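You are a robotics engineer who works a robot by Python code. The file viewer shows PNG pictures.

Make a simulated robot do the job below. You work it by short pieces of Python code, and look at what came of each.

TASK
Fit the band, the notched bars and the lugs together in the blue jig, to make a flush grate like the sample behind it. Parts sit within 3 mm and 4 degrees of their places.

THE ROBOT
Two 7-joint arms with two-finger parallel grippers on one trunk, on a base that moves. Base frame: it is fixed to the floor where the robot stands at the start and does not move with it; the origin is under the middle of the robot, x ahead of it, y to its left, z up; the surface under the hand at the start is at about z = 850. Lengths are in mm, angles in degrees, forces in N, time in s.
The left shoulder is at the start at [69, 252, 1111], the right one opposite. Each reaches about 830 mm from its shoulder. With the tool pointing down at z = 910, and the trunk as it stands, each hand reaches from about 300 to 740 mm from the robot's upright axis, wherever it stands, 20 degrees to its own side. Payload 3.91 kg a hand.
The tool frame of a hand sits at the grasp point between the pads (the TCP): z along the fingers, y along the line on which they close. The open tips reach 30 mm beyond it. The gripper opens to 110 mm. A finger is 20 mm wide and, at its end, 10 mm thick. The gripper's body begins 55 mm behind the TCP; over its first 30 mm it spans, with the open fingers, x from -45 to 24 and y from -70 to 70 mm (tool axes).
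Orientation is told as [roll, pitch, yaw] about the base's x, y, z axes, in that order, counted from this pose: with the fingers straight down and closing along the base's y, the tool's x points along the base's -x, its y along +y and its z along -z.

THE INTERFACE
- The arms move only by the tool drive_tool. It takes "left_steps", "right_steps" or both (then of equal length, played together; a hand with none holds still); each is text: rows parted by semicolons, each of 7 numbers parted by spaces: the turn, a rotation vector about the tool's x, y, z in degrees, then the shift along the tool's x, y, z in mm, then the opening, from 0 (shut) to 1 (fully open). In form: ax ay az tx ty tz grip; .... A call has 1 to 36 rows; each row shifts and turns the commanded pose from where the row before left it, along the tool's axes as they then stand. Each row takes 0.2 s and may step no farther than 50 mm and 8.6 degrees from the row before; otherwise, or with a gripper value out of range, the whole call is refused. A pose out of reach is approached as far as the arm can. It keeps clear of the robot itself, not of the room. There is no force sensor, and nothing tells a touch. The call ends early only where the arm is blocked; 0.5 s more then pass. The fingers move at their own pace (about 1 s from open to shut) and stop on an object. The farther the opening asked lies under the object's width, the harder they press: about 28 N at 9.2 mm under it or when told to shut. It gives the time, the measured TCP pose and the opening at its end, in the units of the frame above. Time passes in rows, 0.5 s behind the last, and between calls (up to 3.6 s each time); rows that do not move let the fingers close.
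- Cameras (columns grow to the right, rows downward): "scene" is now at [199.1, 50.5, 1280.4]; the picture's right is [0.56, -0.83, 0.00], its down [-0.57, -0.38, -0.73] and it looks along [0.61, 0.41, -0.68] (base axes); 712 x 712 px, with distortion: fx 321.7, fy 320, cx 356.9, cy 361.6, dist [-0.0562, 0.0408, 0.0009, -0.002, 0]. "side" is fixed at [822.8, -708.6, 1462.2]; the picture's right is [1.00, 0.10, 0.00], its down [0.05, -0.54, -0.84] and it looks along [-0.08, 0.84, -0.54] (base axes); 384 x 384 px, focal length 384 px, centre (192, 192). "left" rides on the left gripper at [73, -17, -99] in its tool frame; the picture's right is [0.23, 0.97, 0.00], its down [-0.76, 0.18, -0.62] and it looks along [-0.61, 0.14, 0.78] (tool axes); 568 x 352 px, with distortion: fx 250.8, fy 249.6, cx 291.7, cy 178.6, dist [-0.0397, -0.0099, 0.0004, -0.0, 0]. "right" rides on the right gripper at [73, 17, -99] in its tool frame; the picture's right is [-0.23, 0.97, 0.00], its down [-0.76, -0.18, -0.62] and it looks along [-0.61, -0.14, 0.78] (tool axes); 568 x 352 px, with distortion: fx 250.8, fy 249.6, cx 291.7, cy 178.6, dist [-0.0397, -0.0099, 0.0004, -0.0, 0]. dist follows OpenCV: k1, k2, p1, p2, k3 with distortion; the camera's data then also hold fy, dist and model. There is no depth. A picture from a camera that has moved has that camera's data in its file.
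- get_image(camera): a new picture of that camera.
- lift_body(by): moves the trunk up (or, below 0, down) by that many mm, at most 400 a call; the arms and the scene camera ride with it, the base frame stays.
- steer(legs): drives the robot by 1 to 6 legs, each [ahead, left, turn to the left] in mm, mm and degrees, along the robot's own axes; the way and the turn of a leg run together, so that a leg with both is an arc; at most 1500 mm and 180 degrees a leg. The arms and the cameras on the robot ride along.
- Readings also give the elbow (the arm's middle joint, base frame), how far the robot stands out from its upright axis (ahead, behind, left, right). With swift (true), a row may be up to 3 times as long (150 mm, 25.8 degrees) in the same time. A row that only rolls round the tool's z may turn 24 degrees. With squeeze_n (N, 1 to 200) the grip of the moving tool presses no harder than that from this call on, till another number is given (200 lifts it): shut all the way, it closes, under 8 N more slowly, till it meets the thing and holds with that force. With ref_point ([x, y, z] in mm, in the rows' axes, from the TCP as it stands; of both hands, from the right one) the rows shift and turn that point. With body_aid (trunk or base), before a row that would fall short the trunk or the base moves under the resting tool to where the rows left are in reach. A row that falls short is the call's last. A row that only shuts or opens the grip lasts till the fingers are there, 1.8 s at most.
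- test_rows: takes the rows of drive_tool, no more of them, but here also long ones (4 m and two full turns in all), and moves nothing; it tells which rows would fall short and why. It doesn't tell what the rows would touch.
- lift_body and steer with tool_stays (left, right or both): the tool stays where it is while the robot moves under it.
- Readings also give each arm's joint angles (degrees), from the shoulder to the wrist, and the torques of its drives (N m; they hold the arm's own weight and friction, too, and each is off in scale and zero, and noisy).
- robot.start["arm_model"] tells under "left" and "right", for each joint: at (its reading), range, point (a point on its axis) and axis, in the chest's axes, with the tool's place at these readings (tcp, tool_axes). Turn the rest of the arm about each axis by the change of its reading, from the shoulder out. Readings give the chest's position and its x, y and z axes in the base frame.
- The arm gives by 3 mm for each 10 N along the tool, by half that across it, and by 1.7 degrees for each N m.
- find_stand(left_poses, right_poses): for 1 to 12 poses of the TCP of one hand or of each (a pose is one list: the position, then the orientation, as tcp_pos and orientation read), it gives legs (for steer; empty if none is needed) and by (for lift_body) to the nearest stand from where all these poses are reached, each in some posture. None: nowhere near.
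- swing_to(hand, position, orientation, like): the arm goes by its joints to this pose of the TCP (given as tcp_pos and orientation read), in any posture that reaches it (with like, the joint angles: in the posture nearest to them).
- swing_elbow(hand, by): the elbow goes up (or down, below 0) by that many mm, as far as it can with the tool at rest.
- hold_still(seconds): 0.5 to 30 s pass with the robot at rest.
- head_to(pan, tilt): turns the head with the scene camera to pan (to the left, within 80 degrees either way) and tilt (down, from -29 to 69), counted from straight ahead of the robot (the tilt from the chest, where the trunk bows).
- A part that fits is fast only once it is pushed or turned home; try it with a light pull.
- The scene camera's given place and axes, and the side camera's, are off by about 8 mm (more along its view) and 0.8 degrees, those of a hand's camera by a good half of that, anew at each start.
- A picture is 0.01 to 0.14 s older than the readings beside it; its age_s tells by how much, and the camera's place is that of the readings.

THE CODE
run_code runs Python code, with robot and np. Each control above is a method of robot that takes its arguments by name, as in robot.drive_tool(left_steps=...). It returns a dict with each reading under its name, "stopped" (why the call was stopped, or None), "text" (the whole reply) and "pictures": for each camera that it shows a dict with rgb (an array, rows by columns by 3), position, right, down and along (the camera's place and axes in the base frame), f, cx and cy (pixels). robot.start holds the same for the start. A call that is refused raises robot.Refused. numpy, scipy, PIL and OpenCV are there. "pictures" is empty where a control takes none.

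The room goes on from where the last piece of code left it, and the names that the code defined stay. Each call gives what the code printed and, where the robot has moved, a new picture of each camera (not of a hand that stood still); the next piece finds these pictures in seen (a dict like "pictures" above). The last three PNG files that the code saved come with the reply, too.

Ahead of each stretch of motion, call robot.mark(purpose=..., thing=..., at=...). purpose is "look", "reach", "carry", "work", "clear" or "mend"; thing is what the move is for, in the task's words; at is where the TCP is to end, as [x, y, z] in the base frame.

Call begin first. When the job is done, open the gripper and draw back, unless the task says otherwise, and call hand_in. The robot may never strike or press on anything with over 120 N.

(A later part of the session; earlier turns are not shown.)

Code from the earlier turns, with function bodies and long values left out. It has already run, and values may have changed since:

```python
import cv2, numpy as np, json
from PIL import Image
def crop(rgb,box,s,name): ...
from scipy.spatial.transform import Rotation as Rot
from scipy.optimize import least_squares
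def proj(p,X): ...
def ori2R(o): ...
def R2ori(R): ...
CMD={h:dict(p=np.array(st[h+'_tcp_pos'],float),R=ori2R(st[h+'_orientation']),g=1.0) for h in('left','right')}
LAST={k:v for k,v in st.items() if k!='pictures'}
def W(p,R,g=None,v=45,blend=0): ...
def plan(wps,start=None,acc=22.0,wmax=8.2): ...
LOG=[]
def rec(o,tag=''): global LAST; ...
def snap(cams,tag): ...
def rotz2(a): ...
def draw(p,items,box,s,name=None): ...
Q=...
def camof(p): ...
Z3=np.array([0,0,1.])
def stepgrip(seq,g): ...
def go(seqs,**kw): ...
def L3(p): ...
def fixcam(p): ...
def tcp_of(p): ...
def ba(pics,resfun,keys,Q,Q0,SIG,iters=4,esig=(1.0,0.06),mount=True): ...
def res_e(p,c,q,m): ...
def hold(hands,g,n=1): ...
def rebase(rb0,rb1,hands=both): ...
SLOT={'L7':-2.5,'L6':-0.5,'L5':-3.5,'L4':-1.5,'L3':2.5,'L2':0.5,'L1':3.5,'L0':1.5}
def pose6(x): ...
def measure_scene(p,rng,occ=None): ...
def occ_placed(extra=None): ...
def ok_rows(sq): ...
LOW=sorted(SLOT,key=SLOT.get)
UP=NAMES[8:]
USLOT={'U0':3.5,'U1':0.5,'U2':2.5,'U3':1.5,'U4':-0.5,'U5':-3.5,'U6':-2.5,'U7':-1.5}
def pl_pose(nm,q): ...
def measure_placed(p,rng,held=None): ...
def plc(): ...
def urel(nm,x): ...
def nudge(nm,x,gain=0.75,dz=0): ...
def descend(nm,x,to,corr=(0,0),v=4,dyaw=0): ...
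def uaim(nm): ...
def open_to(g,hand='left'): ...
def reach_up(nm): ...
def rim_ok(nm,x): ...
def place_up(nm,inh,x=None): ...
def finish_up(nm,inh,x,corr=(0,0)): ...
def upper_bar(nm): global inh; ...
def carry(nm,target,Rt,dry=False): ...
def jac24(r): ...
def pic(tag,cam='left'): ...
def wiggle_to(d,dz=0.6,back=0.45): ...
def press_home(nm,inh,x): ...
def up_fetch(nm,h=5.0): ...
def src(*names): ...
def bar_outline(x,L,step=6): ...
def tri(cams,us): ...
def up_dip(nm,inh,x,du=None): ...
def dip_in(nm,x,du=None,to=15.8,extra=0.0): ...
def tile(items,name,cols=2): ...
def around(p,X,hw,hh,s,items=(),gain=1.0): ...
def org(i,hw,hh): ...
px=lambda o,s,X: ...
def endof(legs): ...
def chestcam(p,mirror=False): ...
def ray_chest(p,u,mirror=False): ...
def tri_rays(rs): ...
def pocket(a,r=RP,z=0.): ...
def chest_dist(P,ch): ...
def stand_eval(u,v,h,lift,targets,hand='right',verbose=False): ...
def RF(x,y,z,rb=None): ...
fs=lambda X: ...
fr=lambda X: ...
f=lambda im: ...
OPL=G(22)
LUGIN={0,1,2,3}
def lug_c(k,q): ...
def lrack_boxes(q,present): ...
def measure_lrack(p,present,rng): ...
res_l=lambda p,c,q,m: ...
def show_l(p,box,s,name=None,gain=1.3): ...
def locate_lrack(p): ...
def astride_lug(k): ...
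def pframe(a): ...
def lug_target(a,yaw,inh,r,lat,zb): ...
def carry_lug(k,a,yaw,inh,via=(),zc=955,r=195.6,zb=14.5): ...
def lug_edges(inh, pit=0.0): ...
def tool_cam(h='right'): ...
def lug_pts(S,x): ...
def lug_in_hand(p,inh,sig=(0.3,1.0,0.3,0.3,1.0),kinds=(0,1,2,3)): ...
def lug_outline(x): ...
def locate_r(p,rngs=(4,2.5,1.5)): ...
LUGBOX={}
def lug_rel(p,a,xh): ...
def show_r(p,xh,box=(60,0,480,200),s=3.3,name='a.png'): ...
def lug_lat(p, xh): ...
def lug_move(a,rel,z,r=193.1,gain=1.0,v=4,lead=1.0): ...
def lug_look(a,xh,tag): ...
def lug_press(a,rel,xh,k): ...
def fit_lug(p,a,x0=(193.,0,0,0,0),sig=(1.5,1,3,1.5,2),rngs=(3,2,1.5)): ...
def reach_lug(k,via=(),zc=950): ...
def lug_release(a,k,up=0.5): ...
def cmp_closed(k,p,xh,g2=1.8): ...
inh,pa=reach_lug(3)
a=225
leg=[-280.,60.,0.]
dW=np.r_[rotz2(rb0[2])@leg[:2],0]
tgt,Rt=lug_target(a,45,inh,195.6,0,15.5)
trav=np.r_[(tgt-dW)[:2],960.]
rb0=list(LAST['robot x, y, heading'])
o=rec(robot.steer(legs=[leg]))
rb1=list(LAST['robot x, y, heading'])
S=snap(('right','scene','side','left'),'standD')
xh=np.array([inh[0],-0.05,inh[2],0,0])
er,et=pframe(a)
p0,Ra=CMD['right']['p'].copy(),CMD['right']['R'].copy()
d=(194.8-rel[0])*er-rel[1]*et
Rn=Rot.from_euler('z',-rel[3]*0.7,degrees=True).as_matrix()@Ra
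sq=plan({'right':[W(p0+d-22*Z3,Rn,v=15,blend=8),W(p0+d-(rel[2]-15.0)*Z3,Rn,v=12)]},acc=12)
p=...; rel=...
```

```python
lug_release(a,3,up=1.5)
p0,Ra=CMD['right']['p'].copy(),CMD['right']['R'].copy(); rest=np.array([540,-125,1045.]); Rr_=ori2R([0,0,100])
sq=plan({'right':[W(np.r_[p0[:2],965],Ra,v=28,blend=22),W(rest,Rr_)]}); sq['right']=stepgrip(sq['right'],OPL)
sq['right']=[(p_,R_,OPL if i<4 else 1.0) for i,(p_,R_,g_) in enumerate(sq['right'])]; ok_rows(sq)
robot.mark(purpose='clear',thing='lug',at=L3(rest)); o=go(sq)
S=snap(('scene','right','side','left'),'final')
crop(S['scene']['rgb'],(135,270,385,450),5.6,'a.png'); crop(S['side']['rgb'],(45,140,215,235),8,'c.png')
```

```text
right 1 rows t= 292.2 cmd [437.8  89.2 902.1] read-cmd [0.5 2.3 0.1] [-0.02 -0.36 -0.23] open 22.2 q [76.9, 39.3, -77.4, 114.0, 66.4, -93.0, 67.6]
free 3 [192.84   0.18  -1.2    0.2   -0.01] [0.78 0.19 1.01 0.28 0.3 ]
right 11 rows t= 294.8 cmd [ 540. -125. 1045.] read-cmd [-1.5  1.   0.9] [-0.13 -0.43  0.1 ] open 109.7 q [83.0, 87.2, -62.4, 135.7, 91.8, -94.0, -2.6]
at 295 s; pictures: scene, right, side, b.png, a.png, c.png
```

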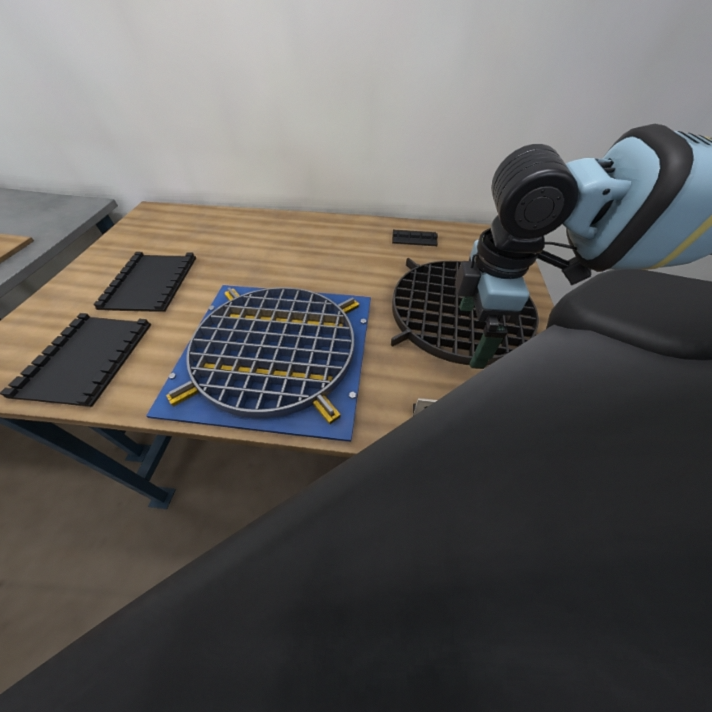

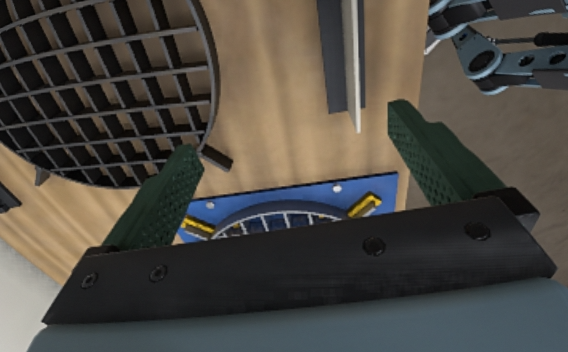

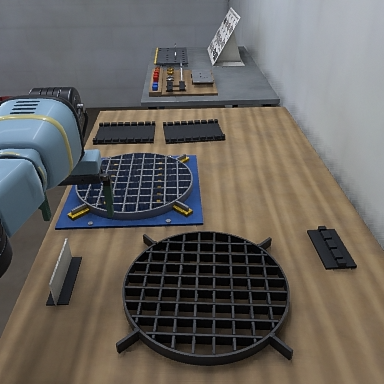

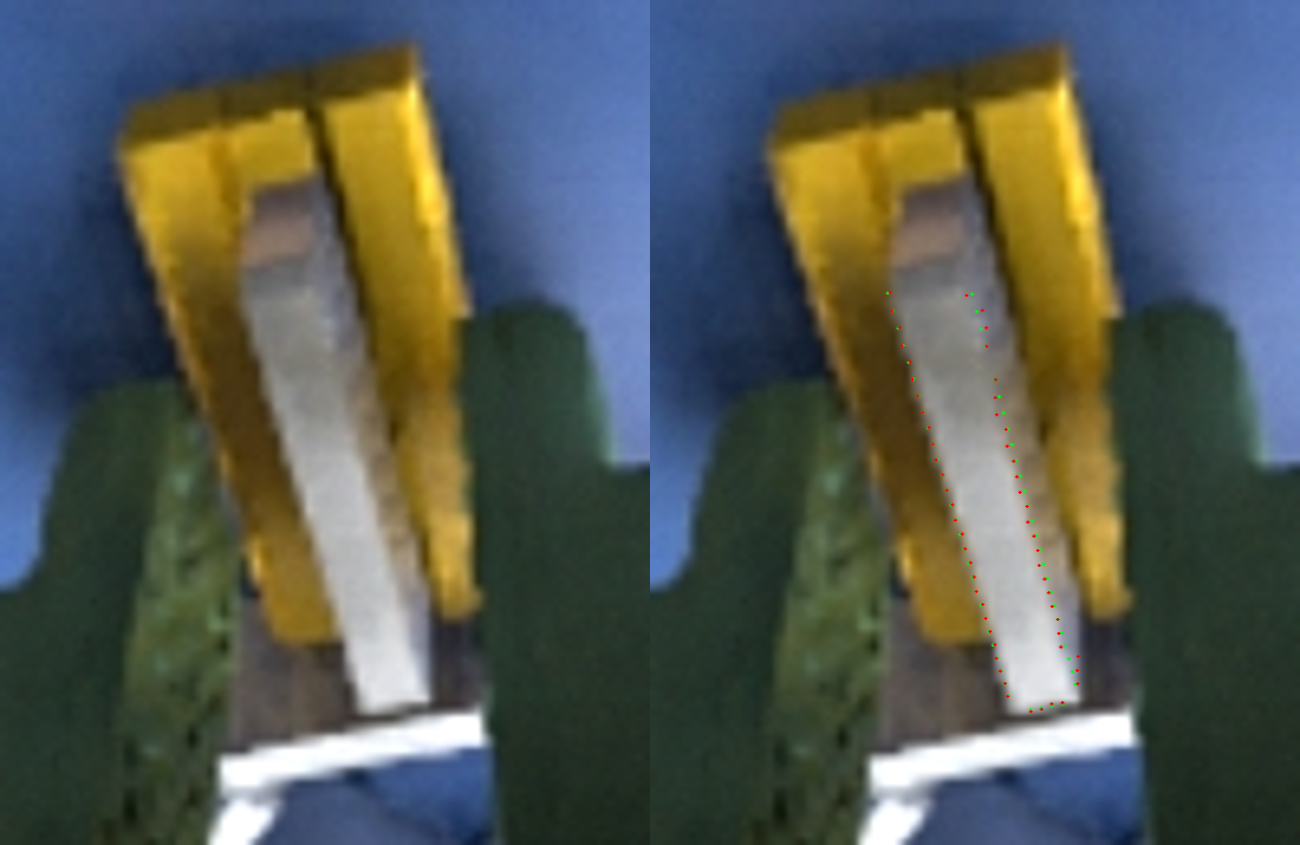

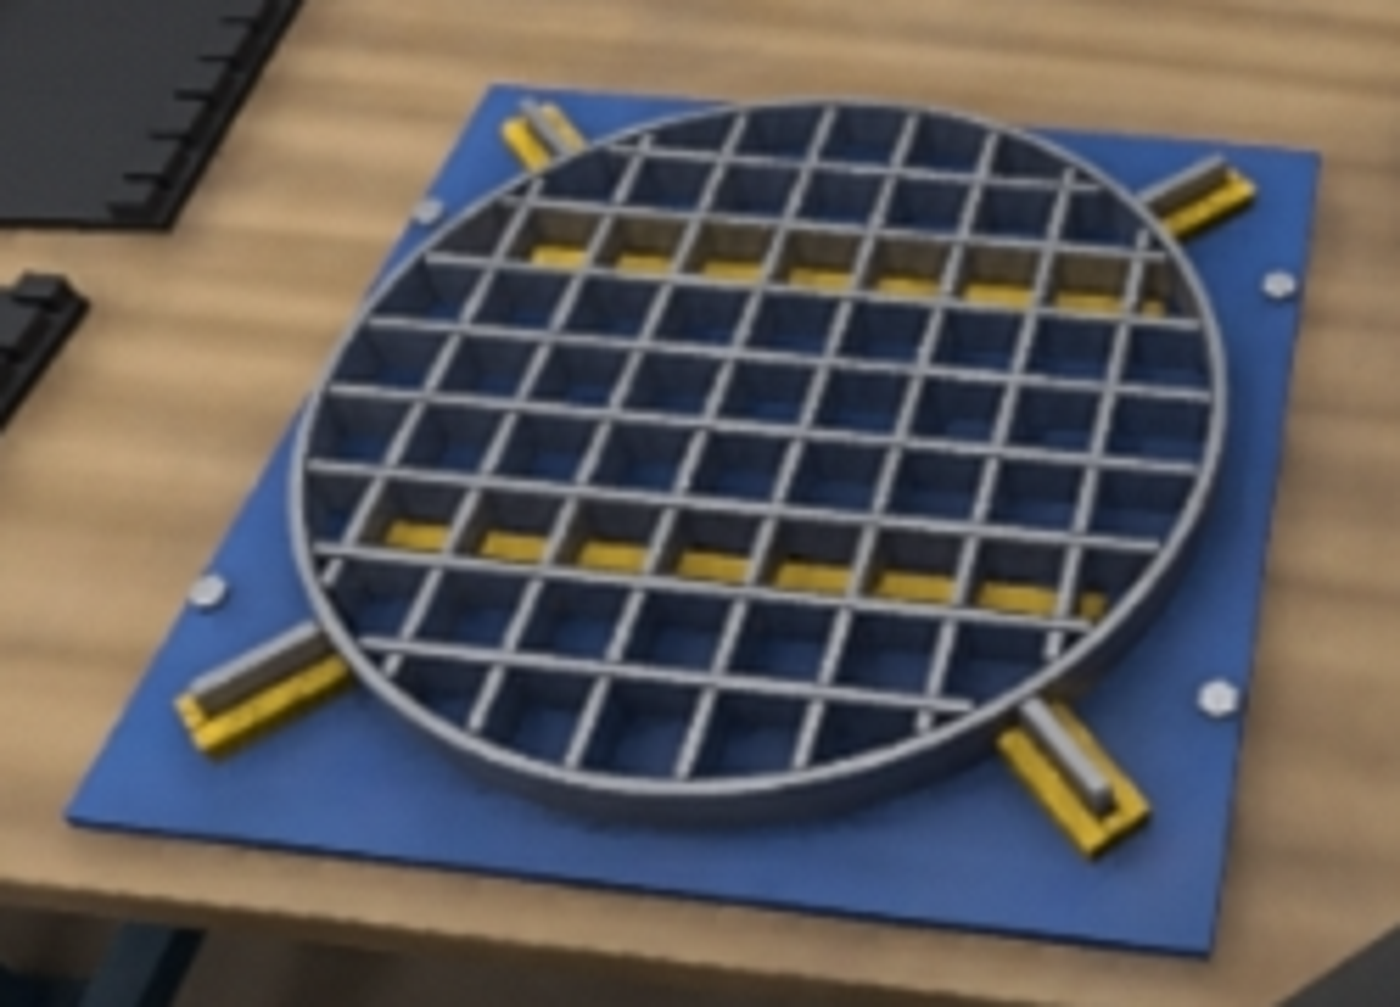

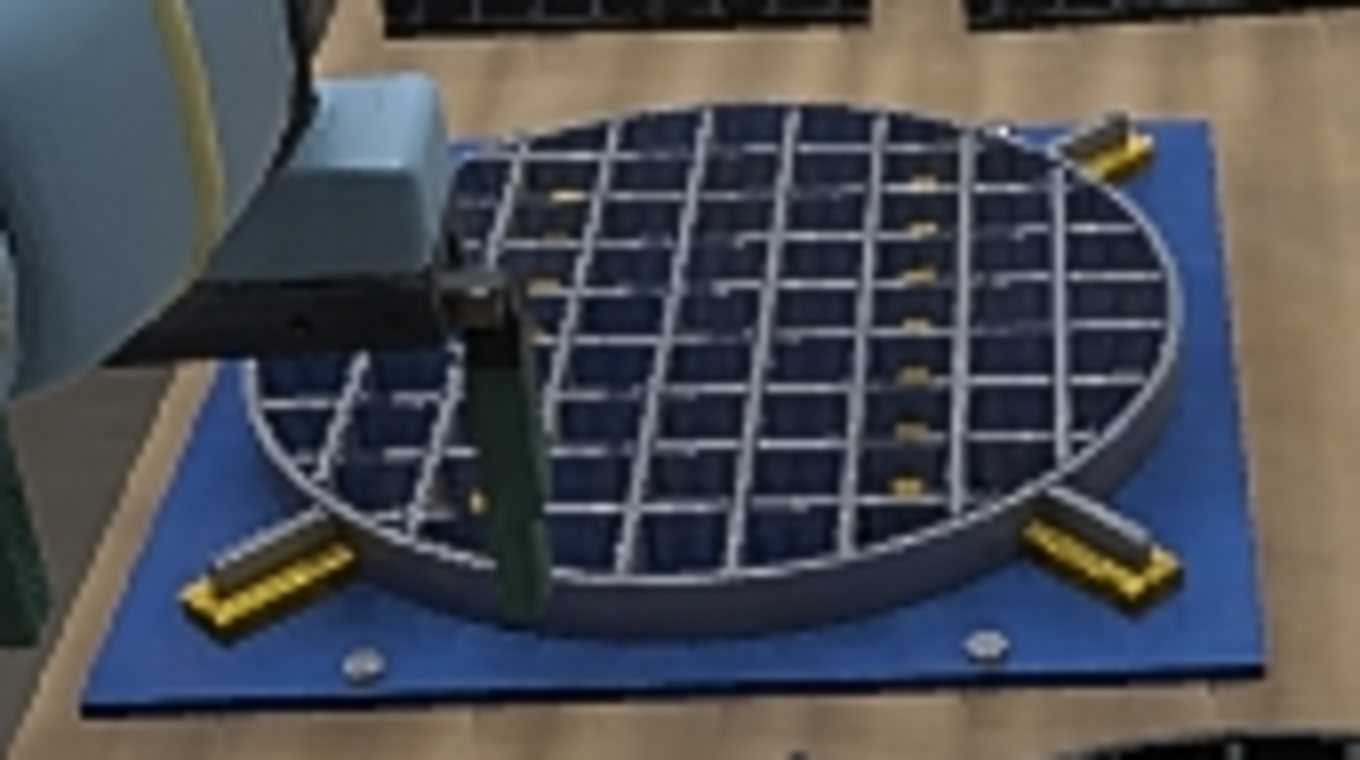

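```python
pf=S['scene']; pf['polys']=[[[0,690],[440,395],[545,325],[712,260],[712,712],[0,712]],[[455,130],[712,110],[712,380],[455,380]]]
pb=pic('barsdone','scene'); pl_=pic('lifted','scene'); pl_['polys']=[[[0,530],[712,530],[712,712],[0,712]]]
pcs=pic('standC','scene'); pcs['polys']=[[[0,690],[140,590],[440,395],[545,325],[712,260],[712,712],[0,712]]]
pr1=pic('standD','right'); pr2=pic('lifted','right'); pr3=pic('standC','right')
views=[pf,pb,pl_,pcs,pr1,pr2,pr3]
occ=occ_placed(np.vstack(list(LUGBOX.values())))
for q in views:
    fixcam(q)
    for rng in(3,2,1.5):
        measure_scene(q,rng,occ); measure_placed(q,rng,None); sd,st,_=ba([q],res_e,[],Q,Q,{},iters=2,mount=False)
    print(q['tag'],q['cam'],st)
for nm_ in LOW+sorted(UP,key=USLOT.get):
    x0=np.array(pl_pose(nm_,Q),float); vs=[q for q in views if nm_ in q['extra']]
    def f(d):
        t,R=pose6(x0+np.r_[0,0,d[1],d[2],d[3],0]); t=t+R[:,1]*d[0]; r=[]
        for q in vs:
            m=q['extra'][nm_].m; g=m[0][:,9]<=1; r.append(((proj(camof(q),m[0][g,:3]@R.T+t)-m[1][g])*m[2][g]).sum(1)/0.5)
        return np.concatenate(r+[d/[3,5,2,2]])
    s=least_squares(f,np.zeros(4),loss='soft_l1'); print(nm_,'views',len(vs),'height %.1f  pitch %.2f  u %.1f v %.1f yaw %.2f'%(s.x[1],s.x[3],Q[nm_+'pu']-(0 if nm_[0]=='L' else USLOT[nm_]*Q['pitch']),Q[nm_+'pv']-(SLOT[nm_]*Q['pitch'] if nm_[0]=='L' else 0),Q[nm_+'pa']+s.x[2]))
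it=[]
for a_ in(45,135,225,315):
    er,et=pframe(a_); P=[pocket(a_,193,883)+s_*er+t_*et for s_ in np.linspace(-22.5,22.5,10) for t_ in(-3,3)]; it.append(np.array(P))
tile([draw(pf,[(proj(camof(pf),np.vstack(it)),(255,0,0))],b,13) for b in((205,277,260,317),(320,285,375,325),(155,372,210,412),(300,387,355,427))],'a.png')
A=LOG[3]['rgb']; B=S['side']['rgb']; f_=lambda im:np.array(Image.fromarray(im).crop((30,100,384,384)).resize((708,568),Image.BICUBIC)); tile([f_(A),f_(B)],'b.png')
```

```text
final scene [(2341, 0.31)]
barsdone scene [(3027, 0.21)]
lifted scene [(2797, 0.25)]
standC scene [(1782, 0.19)]
standD right [(543, 0.34)]
lifted right [(1620, 0.36)]
standC right [(1810, 0.31)]
L5 views 7 height -0.5  pitch 0.04  u -0.2 v 0.2 yaw -0.03
L7 views 7 height -0.1  pitch -0.15  u -0.3 v 0.4 yaw 0.08
L4 views 7 height 0.0  pitch -0.09  u -0.1 v 0.8 yaw 0.07
L6 views 7 height 0.0  pitch -0.04  u -0.2 v 0.7 yaw 0.09
L2 views 7 height 0.1  pitch -0.05  u -0.2 v 0.6 yaw 0.06
L0 views 7 height 0.1  pitch -0.02  u -0.2 v 0.6 yaw 0.08
L3 views 6 height -0.0  pitch -0.10  u -0.7 v 0.7 yaw 0.07
L1 views 6 height 0.1  pitch -0.02  u -0.4 v 0.5 yaw 0.08
U5 views 6 height 0.4  pitch 0.16  u -0.4 v 0.3 yaw 0.12
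U6 views 7 height 0.1  pitch -0.10  u -0.4 v 0.1 yaw 0.04
U7 views 7 height -0.2  pitch -0.07  u -0.5 v 0.1 yaw 0.11
U4 views 7 height 0.2  pitch 0.14  u -0.3 v 0.5 yaw 0.12
U1 views 7 height 0.1  pitch 0.14  u -0.9 v -0.4 yaw 0.16
U3 views 5 height -0.3  pitch 0.05  u -0.8 v 0.4 yaw 0.08
U2 views 6 height -0.2  pitch -0.03  u -0.9 v 0.4 yaw 0.10
U0 views 6 height -0.2  pitch -0.08  u -0.8 v 0.1 yaw 0.03
at 295 s; pictures: a.png, b.png
```

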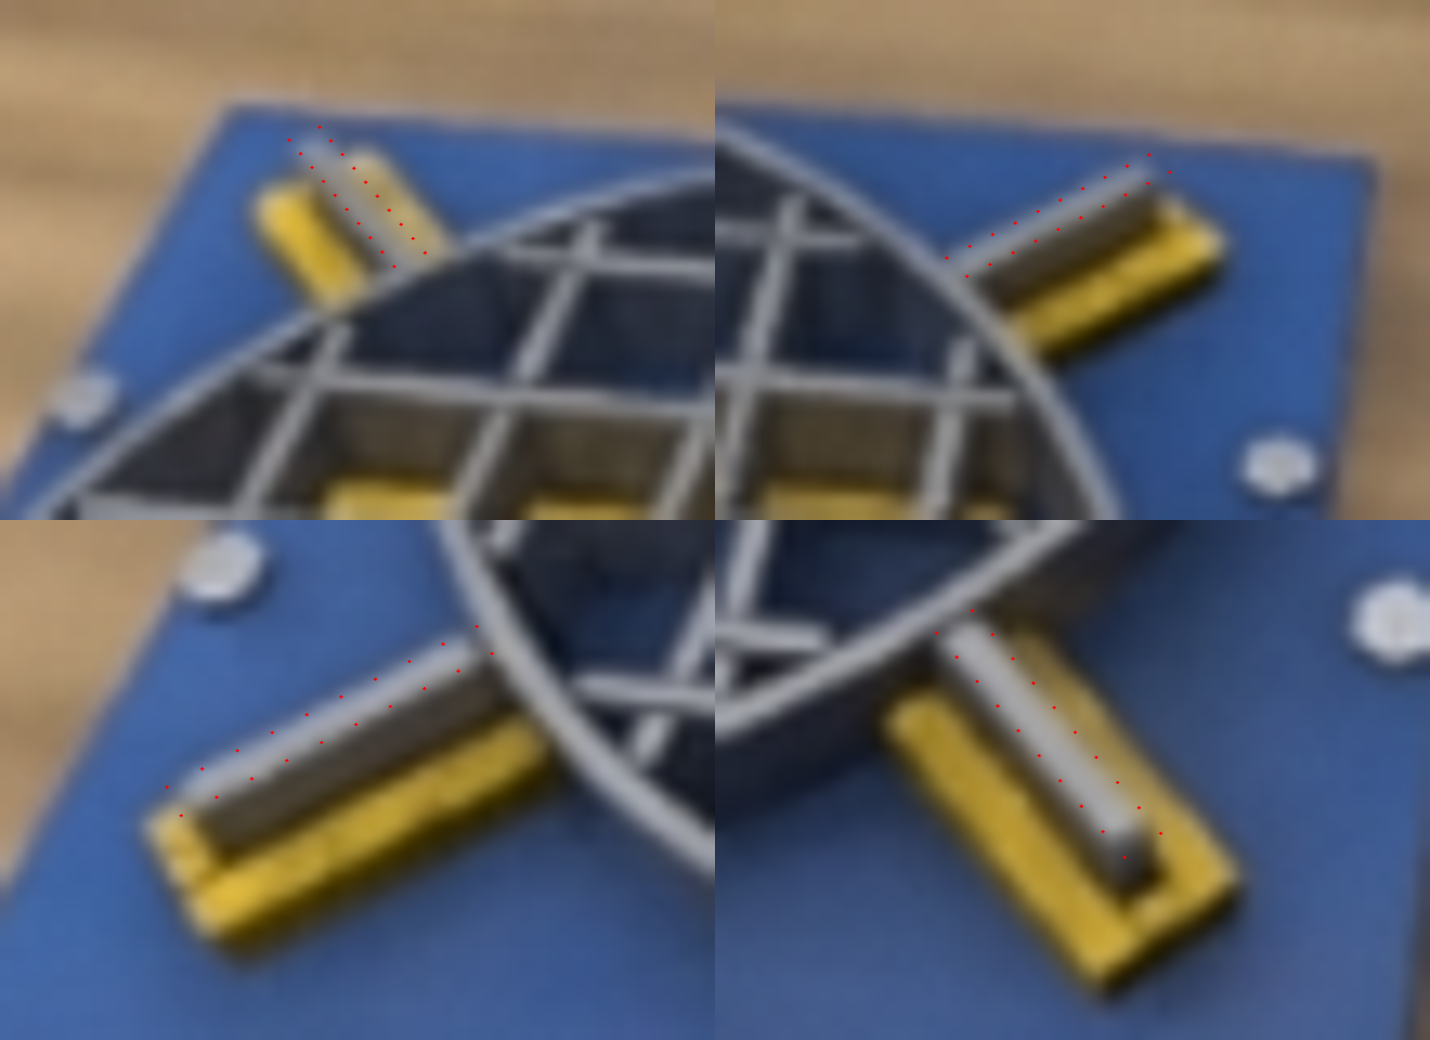

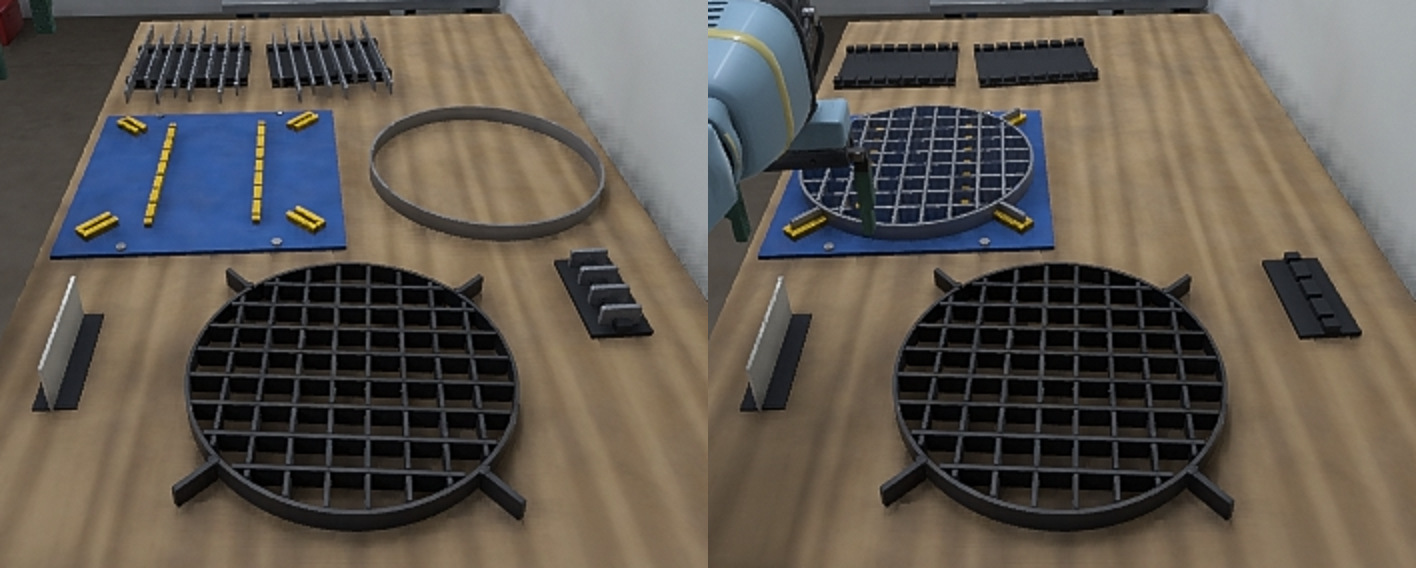

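Request:
hand_in()

```text
Handed in.
```

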